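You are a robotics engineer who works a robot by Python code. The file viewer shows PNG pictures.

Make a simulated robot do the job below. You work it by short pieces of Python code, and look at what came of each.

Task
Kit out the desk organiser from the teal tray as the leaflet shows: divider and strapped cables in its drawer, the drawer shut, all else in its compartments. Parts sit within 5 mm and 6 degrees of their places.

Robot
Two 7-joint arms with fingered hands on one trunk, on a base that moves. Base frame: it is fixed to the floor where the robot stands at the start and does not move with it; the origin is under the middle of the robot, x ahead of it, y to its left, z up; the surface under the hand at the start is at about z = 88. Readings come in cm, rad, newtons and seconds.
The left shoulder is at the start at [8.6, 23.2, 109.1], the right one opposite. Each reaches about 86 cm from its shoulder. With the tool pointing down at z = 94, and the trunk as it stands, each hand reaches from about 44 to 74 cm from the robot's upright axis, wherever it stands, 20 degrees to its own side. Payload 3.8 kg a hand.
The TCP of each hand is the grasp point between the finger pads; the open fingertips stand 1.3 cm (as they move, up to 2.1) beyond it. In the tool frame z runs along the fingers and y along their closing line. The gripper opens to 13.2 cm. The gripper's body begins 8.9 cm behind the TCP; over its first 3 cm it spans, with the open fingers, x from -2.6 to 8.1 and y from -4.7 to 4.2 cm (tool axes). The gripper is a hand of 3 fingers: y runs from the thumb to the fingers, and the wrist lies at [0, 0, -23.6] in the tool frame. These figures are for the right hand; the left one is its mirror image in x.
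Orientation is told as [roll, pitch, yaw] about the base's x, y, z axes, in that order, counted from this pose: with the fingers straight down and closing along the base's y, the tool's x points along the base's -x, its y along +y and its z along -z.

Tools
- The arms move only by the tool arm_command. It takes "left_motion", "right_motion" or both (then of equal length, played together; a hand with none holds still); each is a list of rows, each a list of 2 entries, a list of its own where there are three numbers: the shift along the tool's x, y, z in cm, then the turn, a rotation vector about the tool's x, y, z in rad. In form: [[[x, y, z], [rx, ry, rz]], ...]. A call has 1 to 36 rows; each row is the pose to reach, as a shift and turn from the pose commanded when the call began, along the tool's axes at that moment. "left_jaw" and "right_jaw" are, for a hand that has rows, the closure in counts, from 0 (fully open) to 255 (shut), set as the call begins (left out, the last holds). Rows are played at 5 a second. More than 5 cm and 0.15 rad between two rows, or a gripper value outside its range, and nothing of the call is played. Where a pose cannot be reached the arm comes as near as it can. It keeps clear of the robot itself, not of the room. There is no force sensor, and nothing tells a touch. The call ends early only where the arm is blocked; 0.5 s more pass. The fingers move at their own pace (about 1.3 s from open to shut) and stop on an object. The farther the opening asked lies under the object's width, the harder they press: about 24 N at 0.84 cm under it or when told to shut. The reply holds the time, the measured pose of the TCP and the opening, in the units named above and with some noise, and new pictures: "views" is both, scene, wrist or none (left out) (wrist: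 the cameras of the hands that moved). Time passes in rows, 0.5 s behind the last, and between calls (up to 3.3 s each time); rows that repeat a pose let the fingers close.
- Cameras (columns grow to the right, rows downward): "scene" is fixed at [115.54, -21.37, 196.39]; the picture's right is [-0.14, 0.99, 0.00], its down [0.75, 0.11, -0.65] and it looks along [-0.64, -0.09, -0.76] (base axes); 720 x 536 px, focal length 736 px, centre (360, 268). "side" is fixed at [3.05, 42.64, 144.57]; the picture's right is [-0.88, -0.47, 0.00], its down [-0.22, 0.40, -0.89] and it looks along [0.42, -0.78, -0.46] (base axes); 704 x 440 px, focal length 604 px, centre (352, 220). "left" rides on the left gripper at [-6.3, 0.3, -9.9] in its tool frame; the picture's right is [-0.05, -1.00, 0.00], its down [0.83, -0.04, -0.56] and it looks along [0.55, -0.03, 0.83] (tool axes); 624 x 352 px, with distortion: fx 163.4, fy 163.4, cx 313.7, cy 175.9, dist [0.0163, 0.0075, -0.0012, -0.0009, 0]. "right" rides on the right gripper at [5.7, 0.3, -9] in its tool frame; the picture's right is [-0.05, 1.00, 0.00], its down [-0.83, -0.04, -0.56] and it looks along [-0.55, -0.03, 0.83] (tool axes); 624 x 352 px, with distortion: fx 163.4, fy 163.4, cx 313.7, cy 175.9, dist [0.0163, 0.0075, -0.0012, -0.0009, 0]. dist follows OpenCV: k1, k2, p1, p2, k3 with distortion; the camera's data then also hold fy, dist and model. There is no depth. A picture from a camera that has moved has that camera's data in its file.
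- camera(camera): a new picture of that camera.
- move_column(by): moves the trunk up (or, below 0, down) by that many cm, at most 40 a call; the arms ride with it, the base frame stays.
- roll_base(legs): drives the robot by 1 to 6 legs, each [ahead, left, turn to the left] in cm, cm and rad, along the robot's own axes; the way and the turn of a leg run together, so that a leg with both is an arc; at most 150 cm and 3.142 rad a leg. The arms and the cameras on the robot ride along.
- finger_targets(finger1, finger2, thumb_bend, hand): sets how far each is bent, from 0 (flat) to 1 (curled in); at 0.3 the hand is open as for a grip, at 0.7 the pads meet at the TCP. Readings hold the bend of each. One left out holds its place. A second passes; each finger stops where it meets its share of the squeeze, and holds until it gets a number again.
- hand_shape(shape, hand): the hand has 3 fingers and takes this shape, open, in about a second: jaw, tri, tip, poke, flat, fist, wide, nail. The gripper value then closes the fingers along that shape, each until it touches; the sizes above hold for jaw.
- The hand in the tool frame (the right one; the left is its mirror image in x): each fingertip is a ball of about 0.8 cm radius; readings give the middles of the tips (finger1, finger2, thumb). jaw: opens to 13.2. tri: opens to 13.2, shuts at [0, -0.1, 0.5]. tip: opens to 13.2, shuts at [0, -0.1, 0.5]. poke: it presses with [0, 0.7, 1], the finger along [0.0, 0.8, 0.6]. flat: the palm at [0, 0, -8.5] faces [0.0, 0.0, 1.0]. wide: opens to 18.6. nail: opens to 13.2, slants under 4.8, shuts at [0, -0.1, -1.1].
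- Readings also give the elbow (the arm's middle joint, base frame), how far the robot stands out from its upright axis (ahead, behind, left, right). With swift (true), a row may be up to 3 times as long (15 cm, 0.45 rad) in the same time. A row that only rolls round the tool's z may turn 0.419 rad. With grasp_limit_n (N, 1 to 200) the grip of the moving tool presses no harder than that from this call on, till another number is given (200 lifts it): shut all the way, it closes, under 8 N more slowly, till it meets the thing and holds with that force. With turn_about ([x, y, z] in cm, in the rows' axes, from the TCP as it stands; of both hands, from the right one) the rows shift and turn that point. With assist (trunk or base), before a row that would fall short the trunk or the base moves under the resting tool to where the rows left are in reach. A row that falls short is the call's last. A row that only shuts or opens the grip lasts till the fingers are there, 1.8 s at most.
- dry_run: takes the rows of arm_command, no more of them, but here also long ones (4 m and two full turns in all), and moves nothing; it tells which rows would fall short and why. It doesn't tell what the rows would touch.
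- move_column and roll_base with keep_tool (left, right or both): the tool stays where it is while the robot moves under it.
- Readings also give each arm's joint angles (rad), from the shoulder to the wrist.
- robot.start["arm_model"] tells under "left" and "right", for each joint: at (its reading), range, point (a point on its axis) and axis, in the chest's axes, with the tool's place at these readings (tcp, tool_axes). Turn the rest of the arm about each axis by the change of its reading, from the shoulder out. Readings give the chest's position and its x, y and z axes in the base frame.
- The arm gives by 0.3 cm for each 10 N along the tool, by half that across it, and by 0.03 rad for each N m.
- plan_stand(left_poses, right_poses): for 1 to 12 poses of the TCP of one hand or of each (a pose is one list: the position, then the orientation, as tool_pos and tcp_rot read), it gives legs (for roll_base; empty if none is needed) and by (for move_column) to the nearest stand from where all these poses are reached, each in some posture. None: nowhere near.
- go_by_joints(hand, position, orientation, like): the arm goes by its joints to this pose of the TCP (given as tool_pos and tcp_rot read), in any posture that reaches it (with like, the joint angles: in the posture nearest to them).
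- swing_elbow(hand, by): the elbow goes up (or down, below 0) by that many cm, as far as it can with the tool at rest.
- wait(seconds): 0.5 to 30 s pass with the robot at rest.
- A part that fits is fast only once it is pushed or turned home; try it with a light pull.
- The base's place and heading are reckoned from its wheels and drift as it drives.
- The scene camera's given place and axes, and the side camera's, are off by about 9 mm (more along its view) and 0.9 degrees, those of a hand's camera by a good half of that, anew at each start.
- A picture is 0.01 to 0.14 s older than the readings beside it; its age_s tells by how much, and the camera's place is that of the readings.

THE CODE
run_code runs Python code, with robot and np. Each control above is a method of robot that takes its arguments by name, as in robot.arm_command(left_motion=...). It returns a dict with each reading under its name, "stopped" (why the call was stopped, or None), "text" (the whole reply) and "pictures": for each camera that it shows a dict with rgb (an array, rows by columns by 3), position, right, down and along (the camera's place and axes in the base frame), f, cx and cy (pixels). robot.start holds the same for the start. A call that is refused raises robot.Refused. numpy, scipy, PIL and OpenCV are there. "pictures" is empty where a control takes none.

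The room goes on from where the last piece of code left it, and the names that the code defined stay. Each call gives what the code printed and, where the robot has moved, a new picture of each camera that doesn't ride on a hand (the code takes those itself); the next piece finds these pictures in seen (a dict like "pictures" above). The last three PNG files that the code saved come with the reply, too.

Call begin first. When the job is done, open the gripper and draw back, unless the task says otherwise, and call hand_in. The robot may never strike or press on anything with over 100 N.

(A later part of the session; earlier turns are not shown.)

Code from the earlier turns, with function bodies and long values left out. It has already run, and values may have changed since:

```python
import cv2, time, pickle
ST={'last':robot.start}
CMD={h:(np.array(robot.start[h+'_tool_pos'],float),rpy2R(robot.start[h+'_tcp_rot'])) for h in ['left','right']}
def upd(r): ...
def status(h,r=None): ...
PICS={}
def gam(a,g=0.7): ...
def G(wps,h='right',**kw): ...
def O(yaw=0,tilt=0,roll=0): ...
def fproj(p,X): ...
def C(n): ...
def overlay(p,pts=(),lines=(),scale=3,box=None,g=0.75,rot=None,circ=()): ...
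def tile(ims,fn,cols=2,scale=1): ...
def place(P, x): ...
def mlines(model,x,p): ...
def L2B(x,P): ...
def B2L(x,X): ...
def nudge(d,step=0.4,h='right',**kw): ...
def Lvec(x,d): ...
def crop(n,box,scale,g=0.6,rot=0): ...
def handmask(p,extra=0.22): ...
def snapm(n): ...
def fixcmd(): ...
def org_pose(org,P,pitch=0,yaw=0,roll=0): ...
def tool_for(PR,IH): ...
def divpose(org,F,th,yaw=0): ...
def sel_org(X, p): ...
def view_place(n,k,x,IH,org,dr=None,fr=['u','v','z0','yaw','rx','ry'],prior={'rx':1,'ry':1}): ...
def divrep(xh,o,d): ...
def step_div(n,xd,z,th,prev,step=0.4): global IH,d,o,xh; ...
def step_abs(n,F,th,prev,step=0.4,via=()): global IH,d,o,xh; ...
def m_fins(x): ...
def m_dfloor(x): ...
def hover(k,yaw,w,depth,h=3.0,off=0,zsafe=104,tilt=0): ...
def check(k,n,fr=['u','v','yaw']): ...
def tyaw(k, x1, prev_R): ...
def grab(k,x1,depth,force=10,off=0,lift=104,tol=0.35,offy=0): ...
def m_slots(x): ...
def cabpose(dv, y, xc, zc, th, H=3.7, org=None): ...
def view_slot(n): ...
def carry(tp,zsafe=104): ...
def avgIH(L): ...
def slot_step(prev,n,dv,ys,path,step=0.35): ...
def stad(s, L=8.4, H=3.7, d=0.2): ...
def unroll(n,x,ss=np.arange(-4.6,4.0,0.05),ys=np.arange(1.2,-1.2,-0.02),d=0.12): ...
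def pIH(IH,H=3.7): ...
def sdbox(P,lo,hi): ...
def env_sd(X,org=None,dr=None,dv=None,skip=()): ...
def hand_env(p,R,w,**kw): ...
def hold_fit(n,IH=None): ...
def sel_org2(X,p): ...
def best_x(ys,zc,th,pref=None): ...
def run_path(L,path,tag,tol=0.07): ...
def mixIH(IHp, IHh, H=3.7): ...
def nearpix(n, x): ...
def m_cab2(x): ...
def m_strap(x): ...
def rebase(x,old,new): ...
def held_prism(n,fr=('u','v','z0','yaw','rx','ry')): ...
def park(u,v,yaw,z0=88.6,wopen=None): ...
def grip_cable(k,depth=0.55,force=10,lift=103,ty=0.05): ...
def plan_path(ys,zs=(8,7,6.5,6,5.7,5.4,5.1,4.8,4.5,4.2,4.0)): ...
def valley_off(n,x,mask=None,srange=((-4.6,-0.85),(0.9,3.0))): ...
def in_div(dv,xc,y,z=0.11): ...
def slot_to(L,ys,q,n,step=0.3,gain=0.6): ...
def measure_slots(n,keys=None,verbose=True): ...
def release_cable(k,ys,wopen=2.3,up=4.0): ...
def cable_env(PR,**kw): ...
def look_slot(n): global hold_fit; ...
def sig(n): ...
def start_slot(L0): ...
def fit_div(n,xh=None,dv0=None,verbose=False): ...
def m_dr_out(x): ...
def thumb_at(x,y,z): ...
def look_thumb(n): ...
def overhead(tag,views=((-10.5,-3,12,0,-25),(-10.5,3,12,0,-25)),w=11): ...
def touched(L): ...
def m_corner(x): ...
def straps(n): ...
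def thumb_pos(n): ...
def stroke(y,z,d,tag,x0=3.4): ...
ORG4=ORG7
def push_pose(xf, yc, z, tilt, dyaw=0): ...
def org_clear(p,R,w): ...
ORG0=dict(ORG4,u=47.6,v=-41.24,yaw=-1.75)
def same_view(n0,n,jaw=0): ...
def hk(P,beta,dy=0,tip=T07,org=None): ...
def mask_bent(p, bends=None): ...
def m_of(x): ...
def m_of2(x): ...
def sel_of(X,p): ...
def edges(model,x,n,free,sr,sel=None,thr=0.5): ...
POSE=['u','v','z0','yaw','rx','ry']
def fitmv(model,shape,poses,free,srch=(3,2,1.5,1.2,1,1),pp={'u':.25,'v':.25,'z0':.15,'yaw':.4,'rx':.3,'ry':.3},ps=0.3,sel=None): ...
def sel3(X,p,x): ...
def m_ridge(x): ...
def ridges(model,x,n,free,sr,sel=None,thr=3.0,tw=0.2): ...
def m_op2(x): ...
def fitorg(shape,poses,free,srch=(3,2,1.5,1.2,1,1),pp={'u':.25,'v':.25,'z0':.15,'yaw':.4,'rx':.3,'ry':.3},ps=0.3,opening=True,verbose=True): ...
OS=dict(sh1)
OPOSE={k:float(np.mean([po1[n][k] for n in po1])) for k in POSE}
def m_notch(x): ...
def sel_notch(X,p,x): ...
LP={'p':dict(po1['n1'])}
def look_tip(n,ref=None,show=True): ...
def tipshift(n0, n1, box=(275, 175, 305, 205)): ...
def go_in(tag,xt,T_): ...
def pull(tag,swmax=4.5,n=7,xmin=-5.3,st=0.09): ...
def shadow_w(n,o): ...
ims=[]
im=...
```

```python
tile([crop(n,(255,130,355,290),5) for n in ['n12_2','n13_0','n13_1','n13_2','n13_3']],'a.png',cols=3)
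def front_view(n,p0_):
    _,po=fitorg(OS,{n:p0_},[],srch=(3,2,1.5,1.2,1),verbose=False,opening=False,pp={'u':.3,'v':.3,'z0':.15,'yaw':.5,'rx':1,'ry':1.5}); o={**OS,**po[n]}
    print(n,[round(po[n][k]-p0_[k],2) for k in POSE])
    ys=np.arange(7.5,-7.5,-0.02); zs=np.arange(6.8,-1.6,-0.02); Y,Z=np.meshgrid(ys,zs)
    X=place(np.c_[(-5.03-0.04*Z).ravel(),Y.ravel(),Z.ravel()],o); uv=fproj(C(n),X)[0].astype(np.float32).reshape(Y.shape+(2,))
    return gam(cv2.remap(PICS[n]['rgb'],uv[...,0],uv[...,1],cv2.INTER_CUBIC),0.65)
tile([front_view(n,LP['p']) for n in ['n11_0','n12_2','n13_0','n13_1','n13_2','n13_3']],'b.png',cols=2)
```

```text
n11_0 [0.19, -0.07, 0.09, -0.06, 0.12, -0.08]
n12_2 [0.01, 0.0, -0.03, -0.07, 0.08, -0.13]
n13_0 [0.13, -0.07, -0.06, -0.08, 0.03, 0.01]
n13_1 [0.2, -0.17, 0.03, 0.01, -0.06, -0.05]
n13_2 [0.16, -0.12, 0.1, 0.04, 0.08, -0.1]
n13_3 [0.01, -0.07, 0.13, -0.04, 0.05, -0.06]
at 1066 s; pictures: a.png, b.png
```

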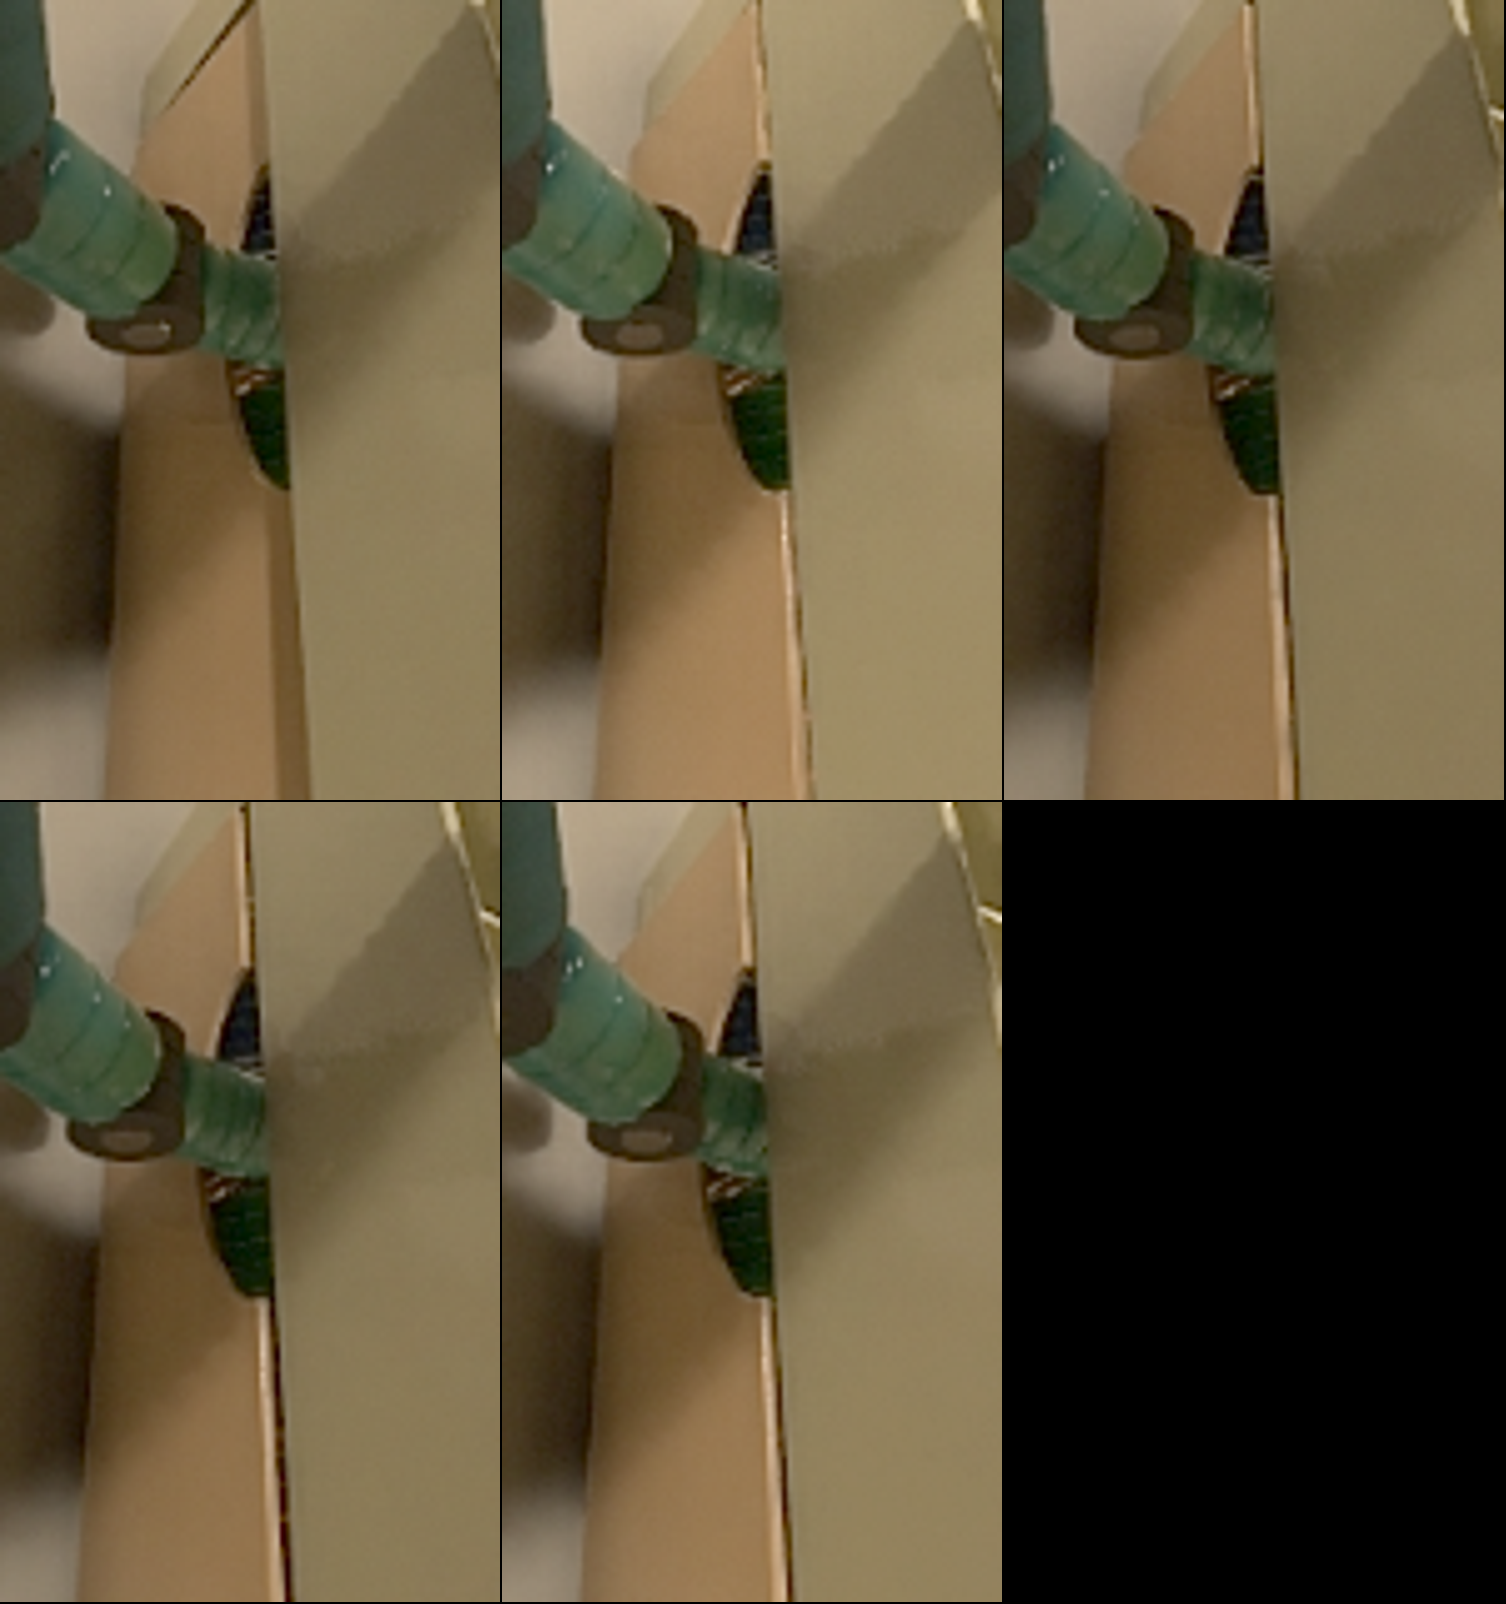

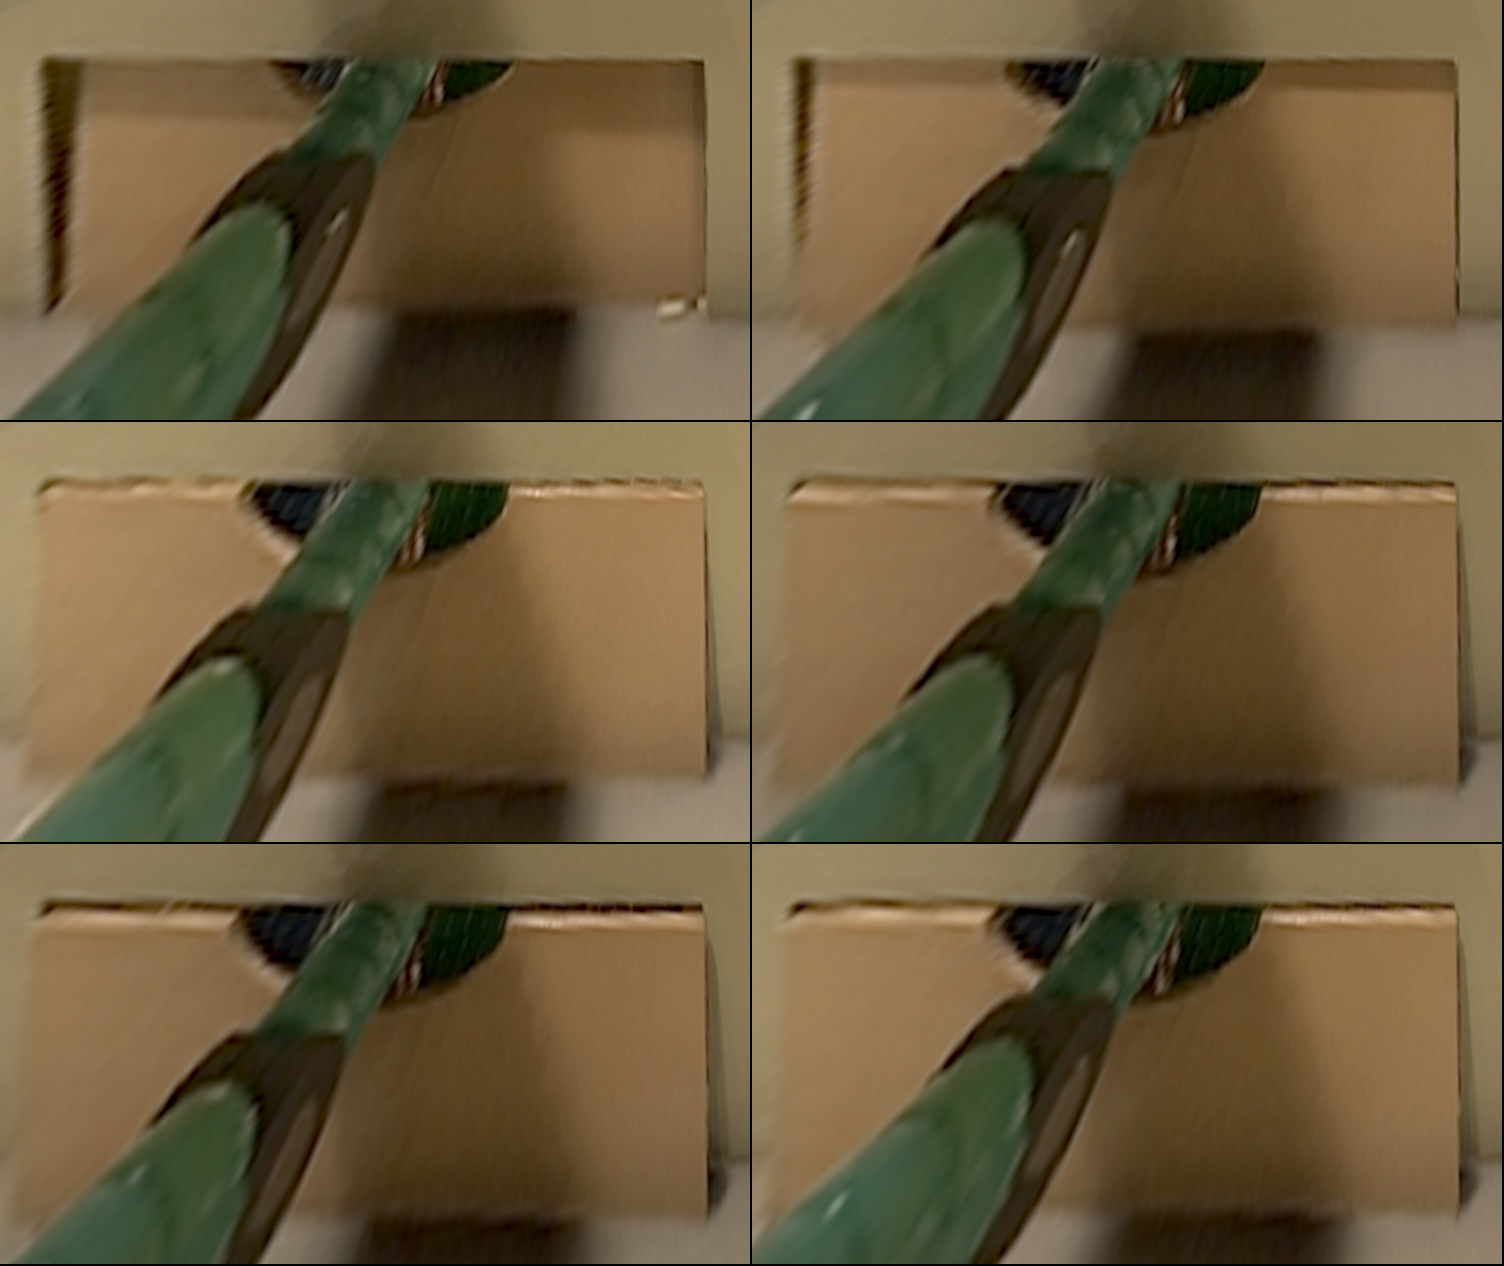

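```python
nudge([0,0,-0.22],0.08); T_,o,im=look_tip('n14_0'); print(status('right')[:110])
nudge(Lvec(ORG4,[-0.5,0,0]),0.1); T_,o,im=look_tip('n14_1'); print(status('right')[:110])
nudge(Lvec(ORG4,[-1.3,0,0]),0.2); T_,o,im=look_tip('n14_2'); print(status('right')[:110])
tile([front_view(n,LP['p']) for n in ['n13_3','n14_0','n14_1','n14_2']],'b.png',cols=2)
```

```text
n14_0 tip [-4.73  0.06  4.71] read [1.21 0.95 0.29] org [-0.08, -0.07, -0.0, -0.08, -0.02, -0.01] rec 0.45 18 scene [ 0.65 -0.78]
right t=1067.4 pos [ 24.3  -53.9   93.39] err [ 0.38 -0.02 -0.17] rot_err [0.004, -0.0, -0.001] w 9.6 q [1.894
n14_1 tip [-5.3   0.05  4.62] read [1.19 0.31 0.48] org [-0.03, -0.13, 0.06, 0.01, 0.01, -0.01] rec 0.35 18 scene [ 0.41 -0.63]
right t=1069.4 pos [ 23.75 -53.69  93.36] err [ 0.29 -0.02 -0.2 ] rot_err [0.004, -0.0, -0.001] w 9.11 q [1.88
n14_2 tip [-6.54  0.02  4.64] read [1.22 0.71 0.62] org [0.01, -0.18, -0.1, -0.02, -0.02, 0.11] rec 0.26 24 scene [ 0.45 -0.64]
right t=1071.6 pos [ 22.59 -53.22  93.37] err [ 0.3  -0.1  -0.19] rot_err [0.004, -0.0, -0.001] w 9.65 q [1.87
n13_3 [0.01, -0.07, 0.13, -0.04, 0.05, -0.06]
n14_0 [-0.06, -0.06, -0.01, -0.08, -0.01, -0.05]
n14_1 [-0.01, -0.13, 0.06, 0.02, 0.03, -0.04]
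n14_2 [0.03, -0.18, -0.11, -0.02, -0.01, 0.08]
at 1072 s; pictures: scene, side, b.png
```

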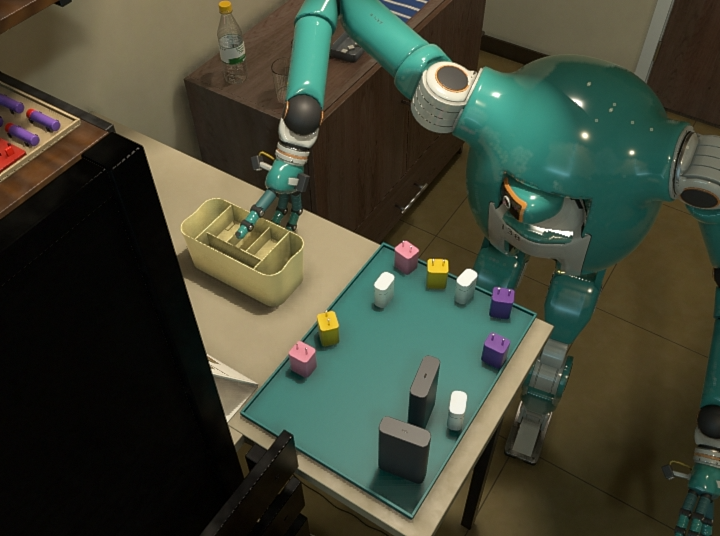

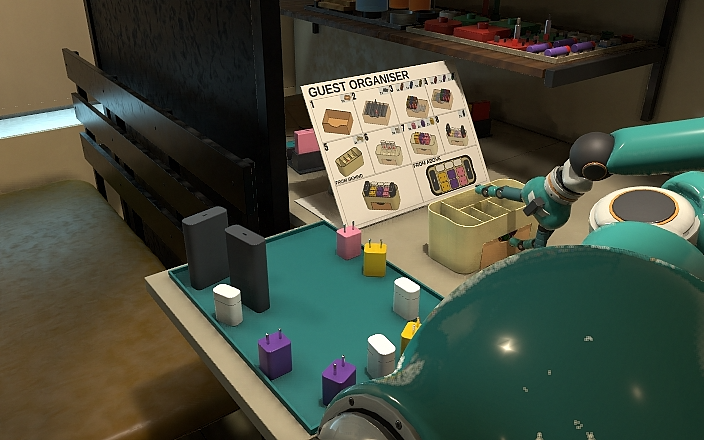

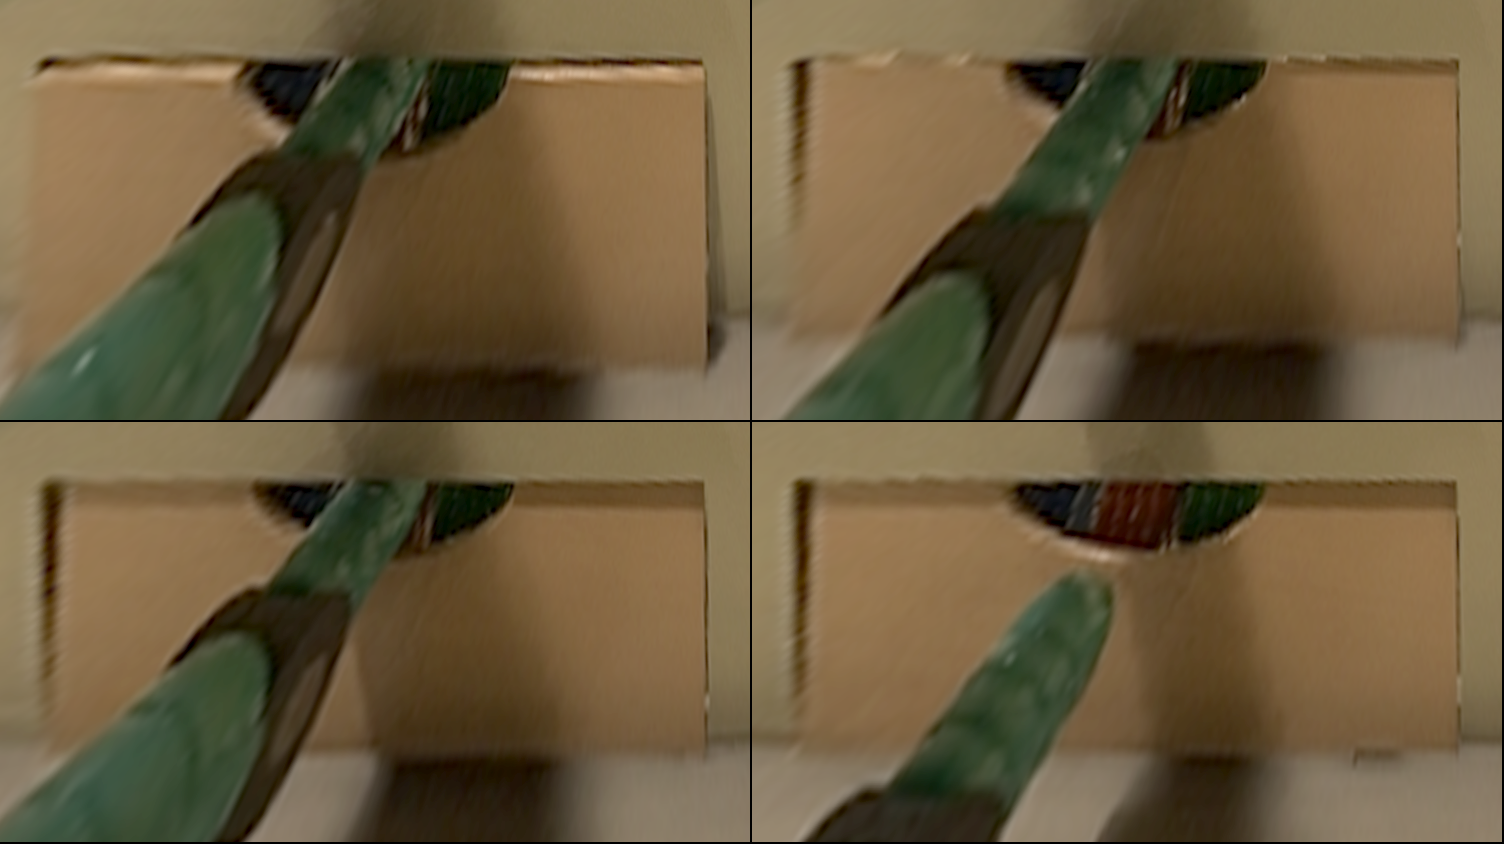

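```python
print(shadow_w('n14_2',o))
nudge(Lvec(ORG4,[-2,0,0]),0.7); fixcmd()
G([hk([-9,0,12],34),hk([-9,0,17],0)],step=1.5,astep=0.08,quiet=True)
r=upd(robot.hand_shape(shape='jaw',hand='right')); fixcmd()
G([(L2B(ORG4,[-8,0,17]),O(ORG4['yaw'],0))],jaw=0,quiet=True); fixcmd()
print(same_view('d1','d1q'),status('right'),ST['last']['right_fingertips'])
P5={k:OPOSE[k] for k in POSE}
tile([front_view('d1',{k:ORG0.get(k,0) for k in POSE}),front_view('d1q',P5),front_view('d1p',P5),front_view('d1n',P5)],'a.png',cols=2)
_,po=fitorg(OS,{'d1q':P5},[],srch=(3,2,1.5,1.2,1)); print(shadow_w('d1q',{**OS,**po['d1q']}))
```

```text
4.82
True right t=1081.9 pos [ 17.23 -51.68  97.92] err [-0.27  0.03  0.07] rot_err [0.003, 0.0, 0.002] w 13.18 q [1.81, 2.426, -1.442, 2.346, 1.799, -1.213, -1.171] elb [-17.98, -45.61, 123.04] stopped None [[1.23, 7.39, 0.45], [-1.17, 7.33, 0.54], [0.03, -7.5, 0.38]]
d1 [-0.58, 0.21, -0.01, 0.2, -0.04, -0.03]
d1q [-0.13, 0.07, -0.04, 0.16, 0.02, 0.14]
d1p [-0.07, 0.01, 0.03, 0.09, 0.13, 0.12]
d1n [-0.08, 0.04, -0.03, 0.13, 0.04, 0.11]
{} n 687 med 0.12 []
d1q [-0.12, 0.07, -0.04, 0.12, 0.0, 0.12]
4.88
at 1082 s; pictures: scene, side, a.png
```

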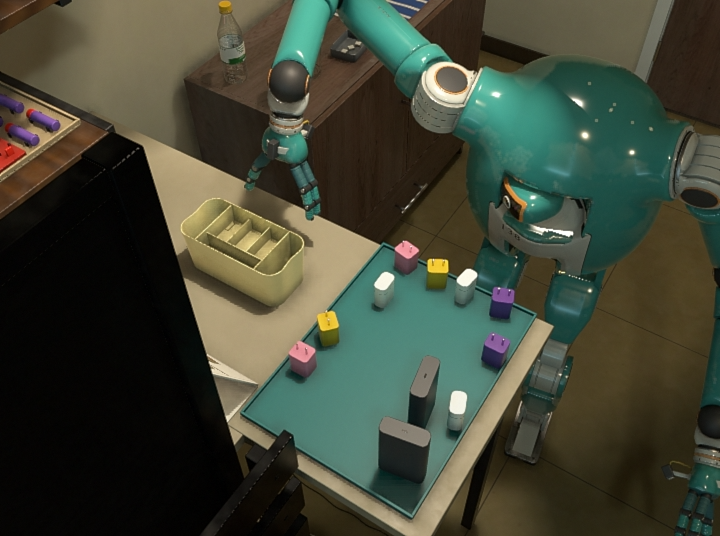

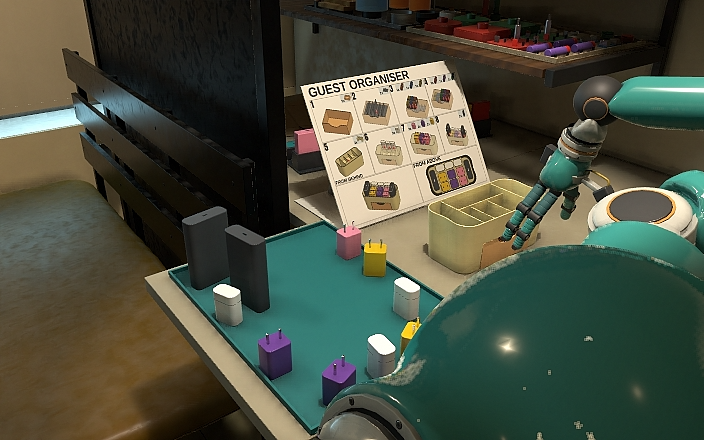

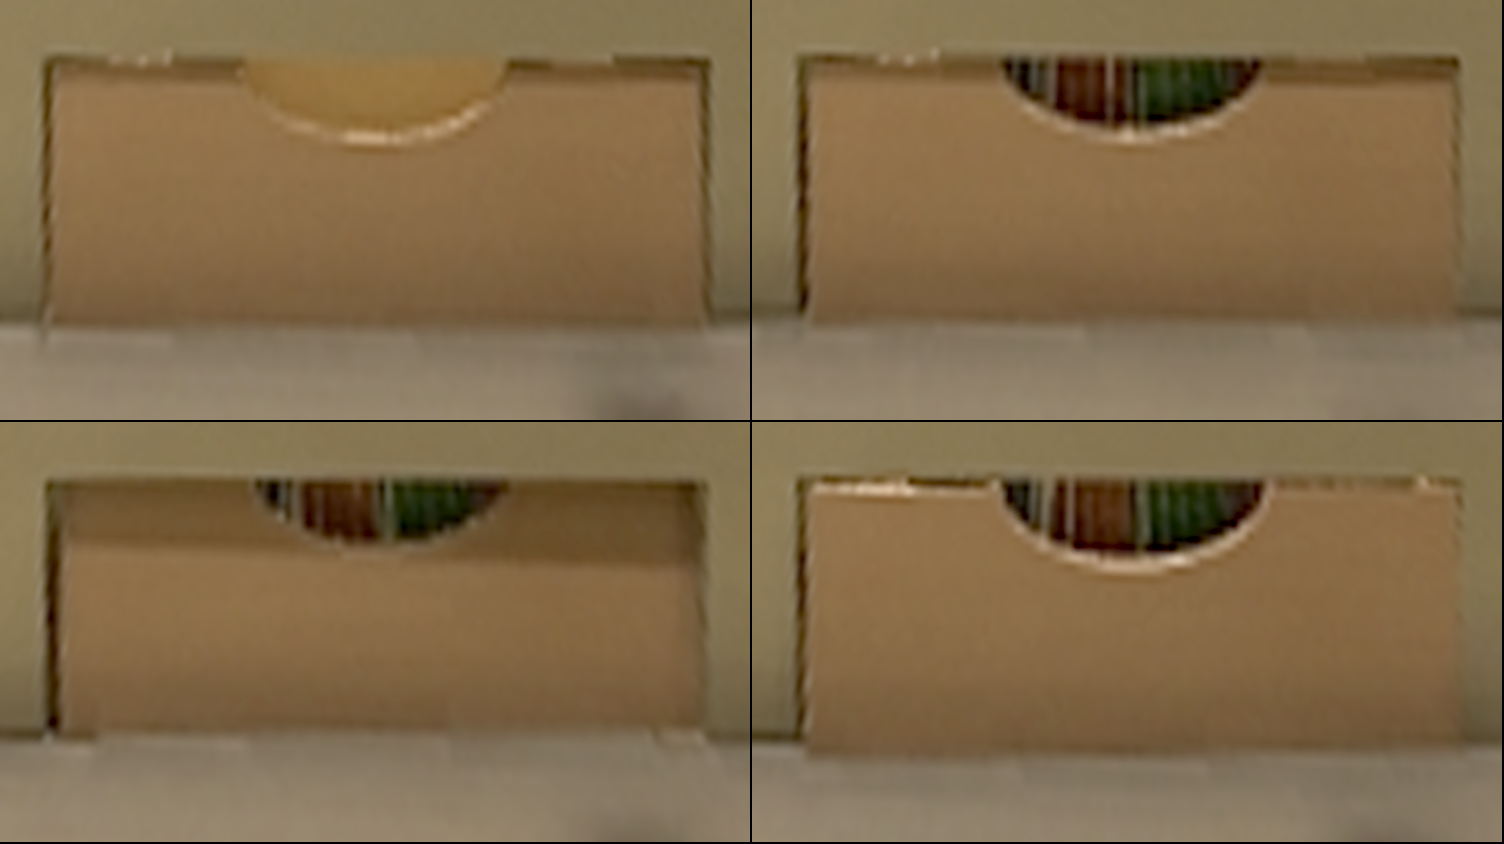

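```python
ORG5=dict(OS,**OPOSE)
fixcmd(); pc,Rc=CMD['right']
G([(L2B(ORG5,[-8,0,16]),O(ORG5['yaw'],0)),(L2B(ORG5,[3,0,14]),O(ORG5['yaw'],0))],step=2.5,quiet=True); snapm('q0')
fixcmd(); G([(L2B(ORG5,[0,0,15]),O(ORG5['yaw']+45,0)),(L2B(ORG5,[0,2,14]),O(ORG5['yaw']+90,0))],step=2.5,quiet=True); snapm('q1'); print(status('right'))
fixcmd(); G([(L2B(ORG5,[0,0,15]),O(ORG5['yaw'],0)),(L2B(ORG5,[0,-2,14]),O(ORG5['yaw']-90,0))],step=2.5,quiet=True); snapm('q2'); print(status('right'))
for n,f in zip(['q0','q1','q2'],'abc'): crop(n,(140,60,490,352),4.2,g=0.6).save(f+'.png')
```

```text
right t=1088.1 pos [ 28.85 -55.12 101.92] err [ 0.11 -0.1  -0.02] rot_err [0.004, -0.002, -0.001] w 13.18 q [1.745, 1.831, -1.187, 1.759, 1.873, -1.672, -2.67] elb [-0.88, -53.38, 121.79] stopped None
right t=1094.6 pos [ 27.   -58.7  101.94] err [-0.05 -0.05  0.  ] rot_err [0.004, -0.002, -0.002] w 13.18 q [1.618, 1.871, -1.093, 1.674, 1.869, -1.672, 0.344] elb [-2.04, -53.32, 121.69] stopped None
at 1095 s; pictures: scene, side, a.png, b.png, c.png
```

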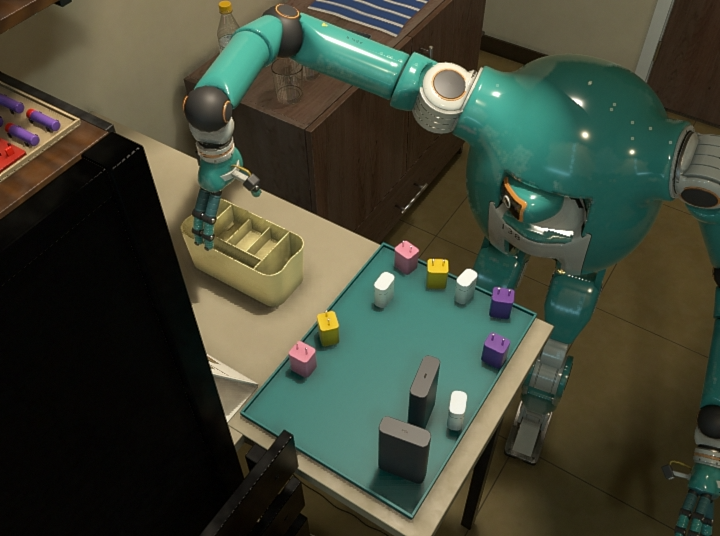

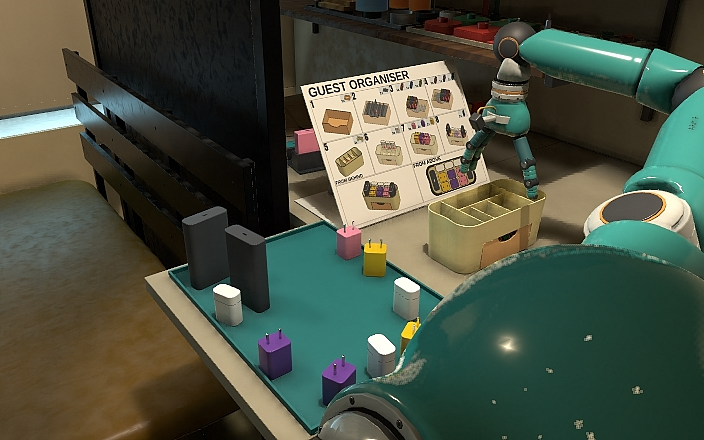

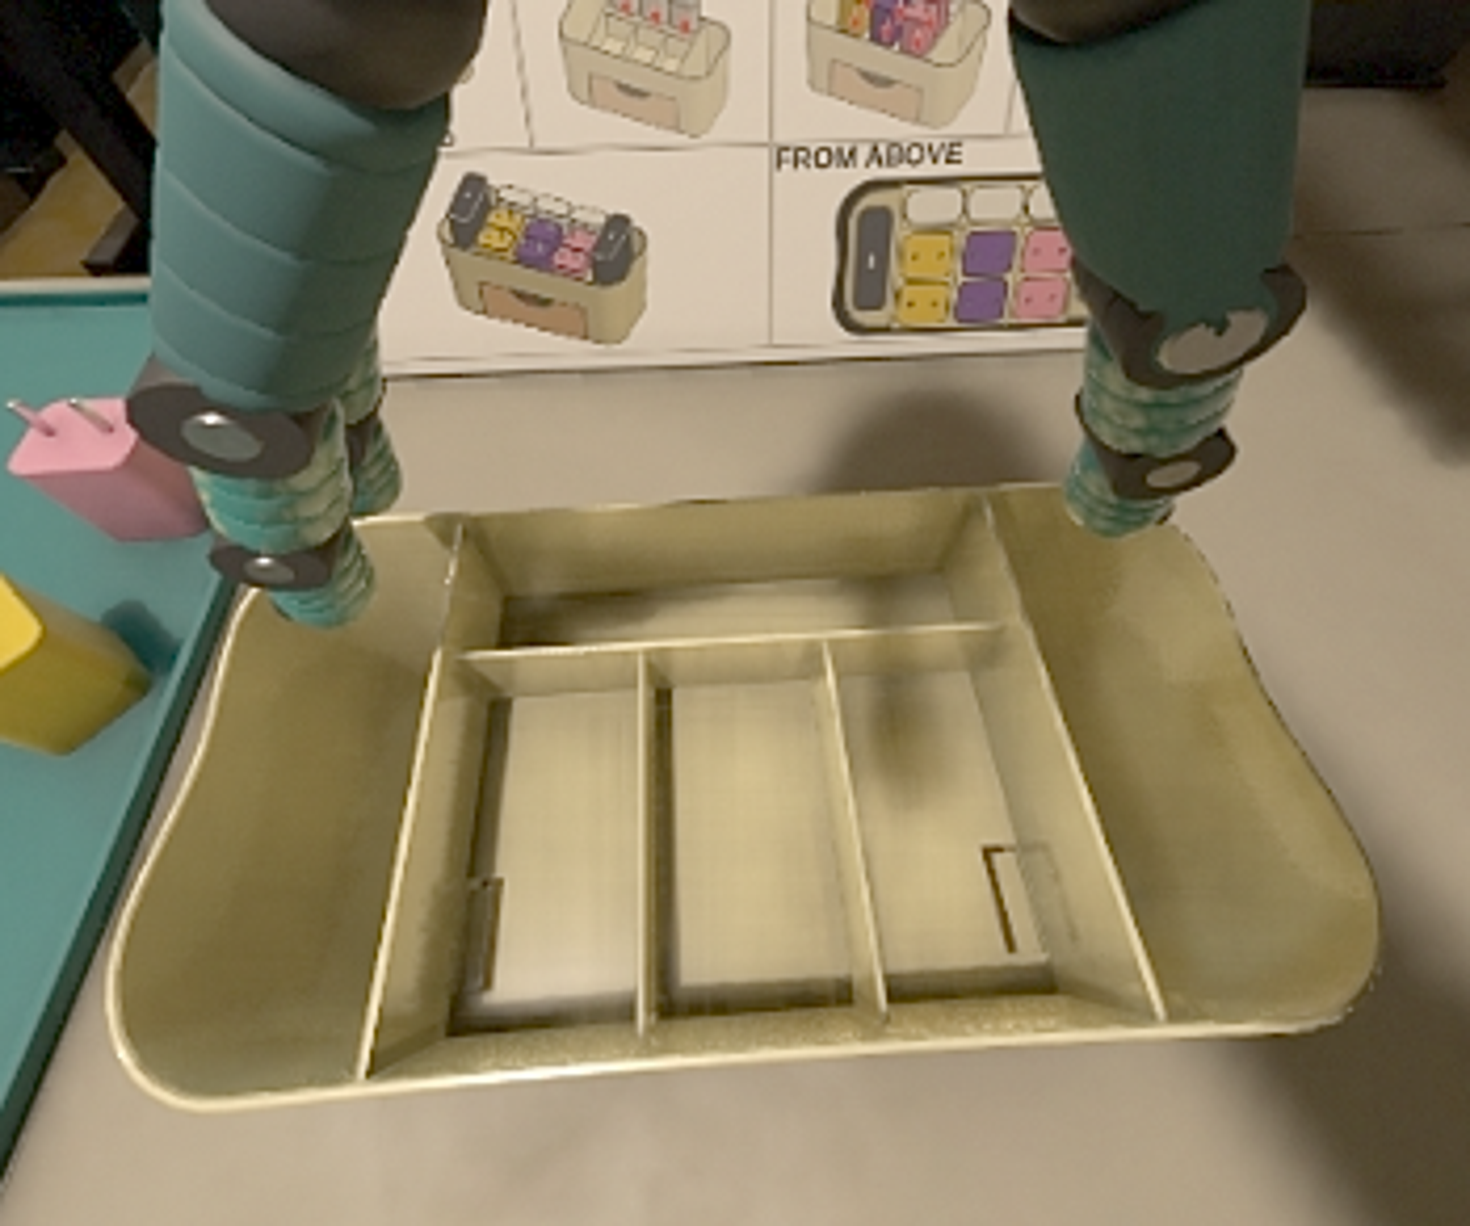

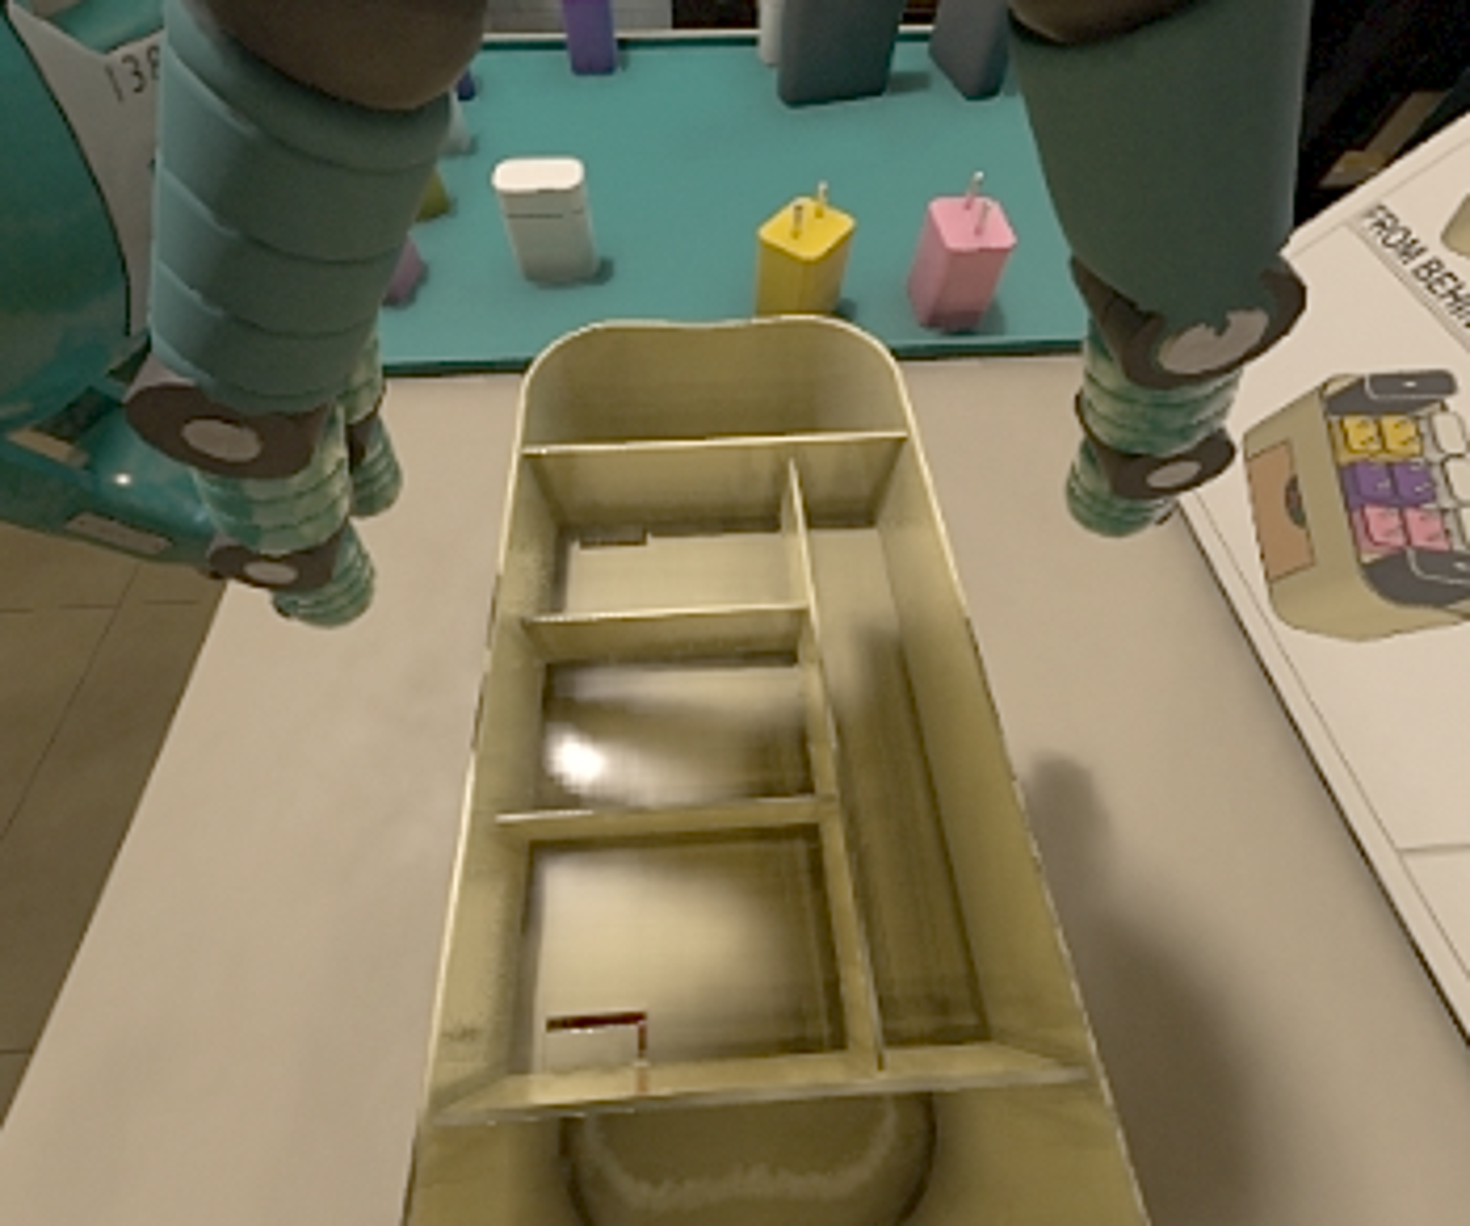

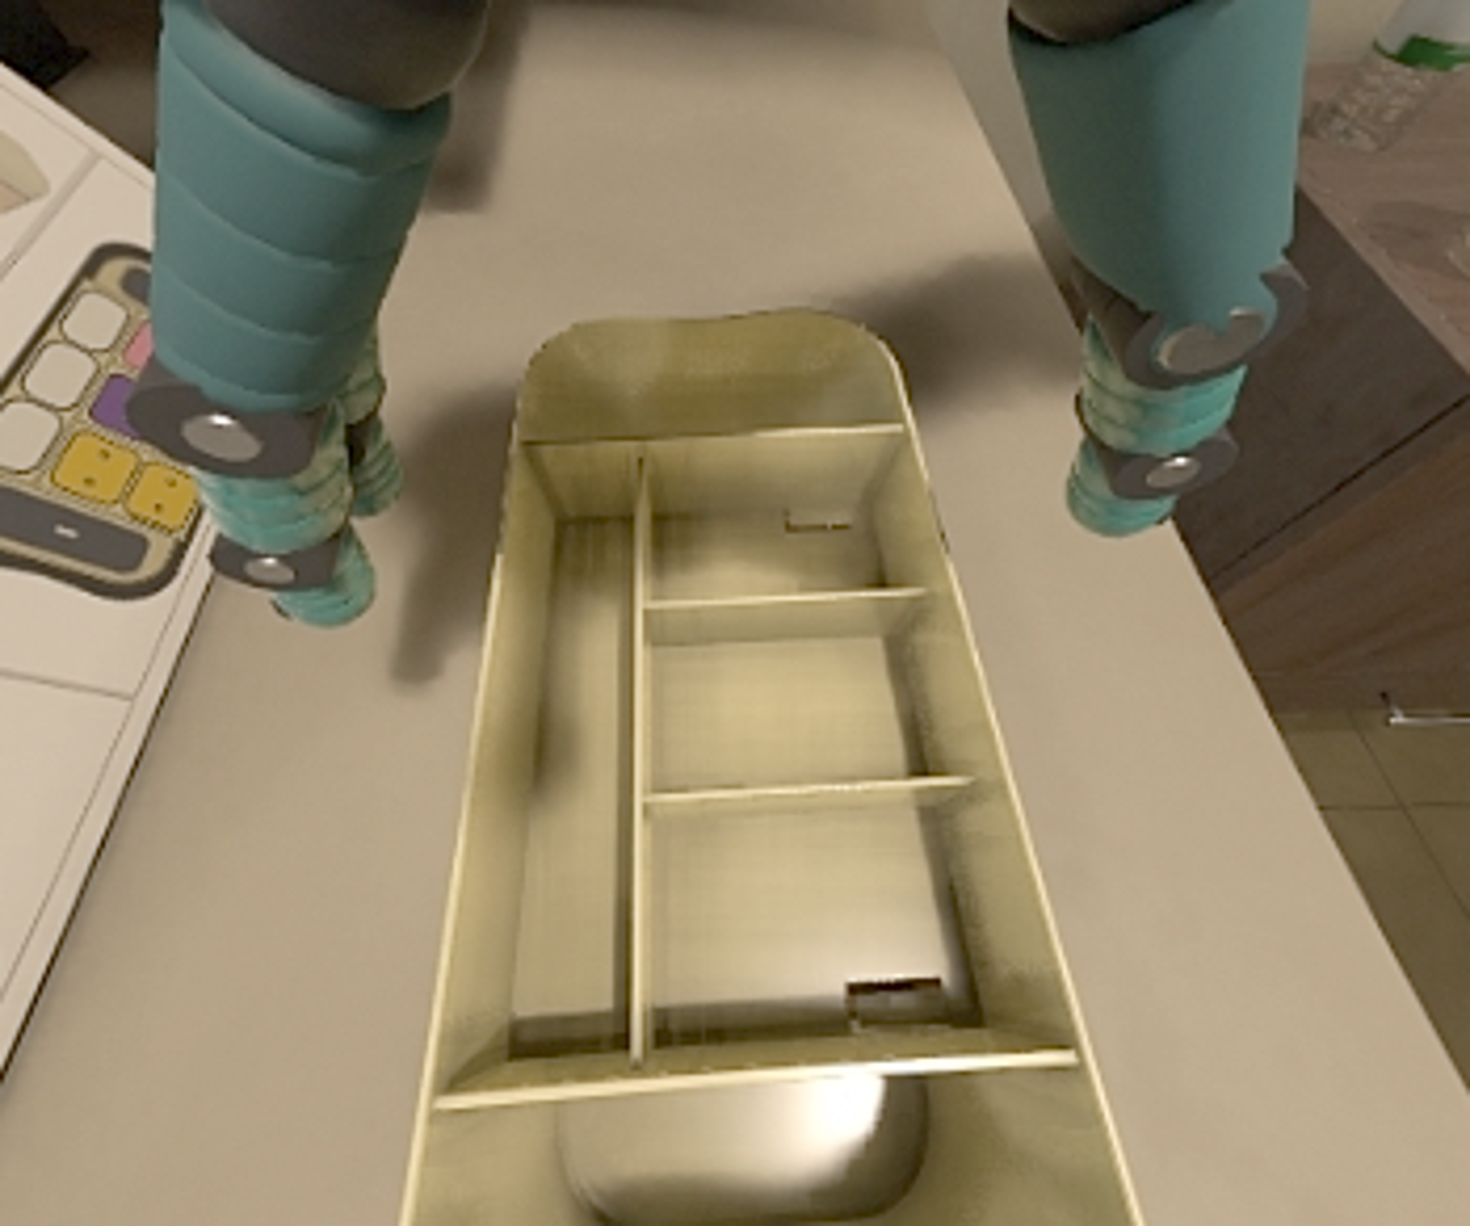

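```python
def m_ridge(x):
    P=[];loops=[]
    def seg(*pts): i=len(P); P.extend(pts); loops.append(list(range(i,i+len(pts))))
    a=x['a']; b=x['b']; c=x['c']; W=x['W']/2; Lh=x['L']/2; r=x['r']; e=x.get('e',0); ez=x.get('ez',0)
    seg([W,Lh-r,x['zr']],[W,-Lh+r,x['zr']]); seg([-W,Lh-r,x['zr']],[-W,-Lh+r,x['zr']])
    for s_ in (1,-1):
        seg([W-.5,s_*a,x['zw']],[-W+.5,s_*a,x['zw']]); seg([c-.4,s_*b,x['zi']],[-W+.6,s_*b,x['zi']])
        seg(*[[t*(W-r),s_*(Lh-e*(1+np.cos(np.pi*t))/2),x['zr']-ez*(1+np.cos(np.pi*t))/2] for t in np.linspace(-1,1,11)])
    seg([c,a-.4,x['zc']],[c,-a+.4,x['zc']])
    for sx in (1,-1):
        for sy in (1,-1): seg(*[[sx*(W-r+r*np.cos(t)),sy*(Lh-r+r*np.sin(t)),x['zr']] for t in np.linspace(0,1.57,8)])
    return place(np.array(P),x),False,loops
vs=['n1','d1q','s0','q0','q1','q2','n9_0']
sh2,po2=fitorg(dict(OS,e=0.3,ez=0.0),{n:dict(OPOSE) for n in vs},['W','L','r','a','b','c','zw','zi','zc','e','ez'],srch=(3,2,1.5,1.2,1,1))
def m_floor(x):
    P=[];loops=[]
    def seg(*pts): i=len(P); P.extend(pts); loops.append(list(range(i,i+len(pts))))
    z=x['zf']; seg([x['xb'],6,z],[x['xb'],-6,z]); 
    for y0 in (-4.5,0,4.5): seg([-x['xb'],y0+1.7,z],[-x['xb'],y0-1.7,z])
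    for s_ in (1,-1): seg([4.8,s_*x['af'],z],[2.6,s_*x['af'],z]); seg([1.6,s_*x['af'],z],[-2.3,s_*x['af'],z])
    return place(np.array(P),x),False,loops
ims=[]
for n in ['q0','q1','q2']:
    o={**sh2,**po2[n],'zf':5.85,'xb':5.15,'af':6.6}
    ims.append(overlay(C(n),lines=mlines(m_ridge,o,C(n))+[(L,(0,255,255)) for L in mlines(m_floor,o,C(n))],scale=4.5,box=(150,120,480,352) if n=='q0' else (220,120,430,352),g=0.6))
for im,f in zip(ims,'abc'): im.save(f+'.png')
```

```text
{'W': 10.84, 'L': 22.65, 'r': 2.68, 'a': 6.72, 'b': 2.25, 'c': 2.11, 'zw': 9.81, 'zi': 8.71, 'zc': 9.0, 'e': 0.25, 'ez': -0.02} n 4157 med 0.12 [0.02 0.05 0.04 0.01 0.01 0.01 0.01 0.01 0.01 0.04 0.03]
n1 [-0.09, 0.03, -0.09, 0.18, 0.06, -0.03]
d1q [-0.12, 0.07, -0.04, 0.13, 0.0, 0.14]
s0 [0.14, -0.02, 0.07, 0.1, -0.07, -0.06]
q0 [0.09, 0.04, 0.08, 0.15, -0.06, 0.08]
q1 [-0.19, -0.02, -0.09, 0.06, -0.02, -0.06]
q2 [0.07, -0.11, 0.04, 0.03, 0.04, -0.02]
n9_0 [-0.04, 0.0, -0.15, 0.11, 0.15, -0.03]
at 1095 s; pictures: a.png, b.png, c.png
```

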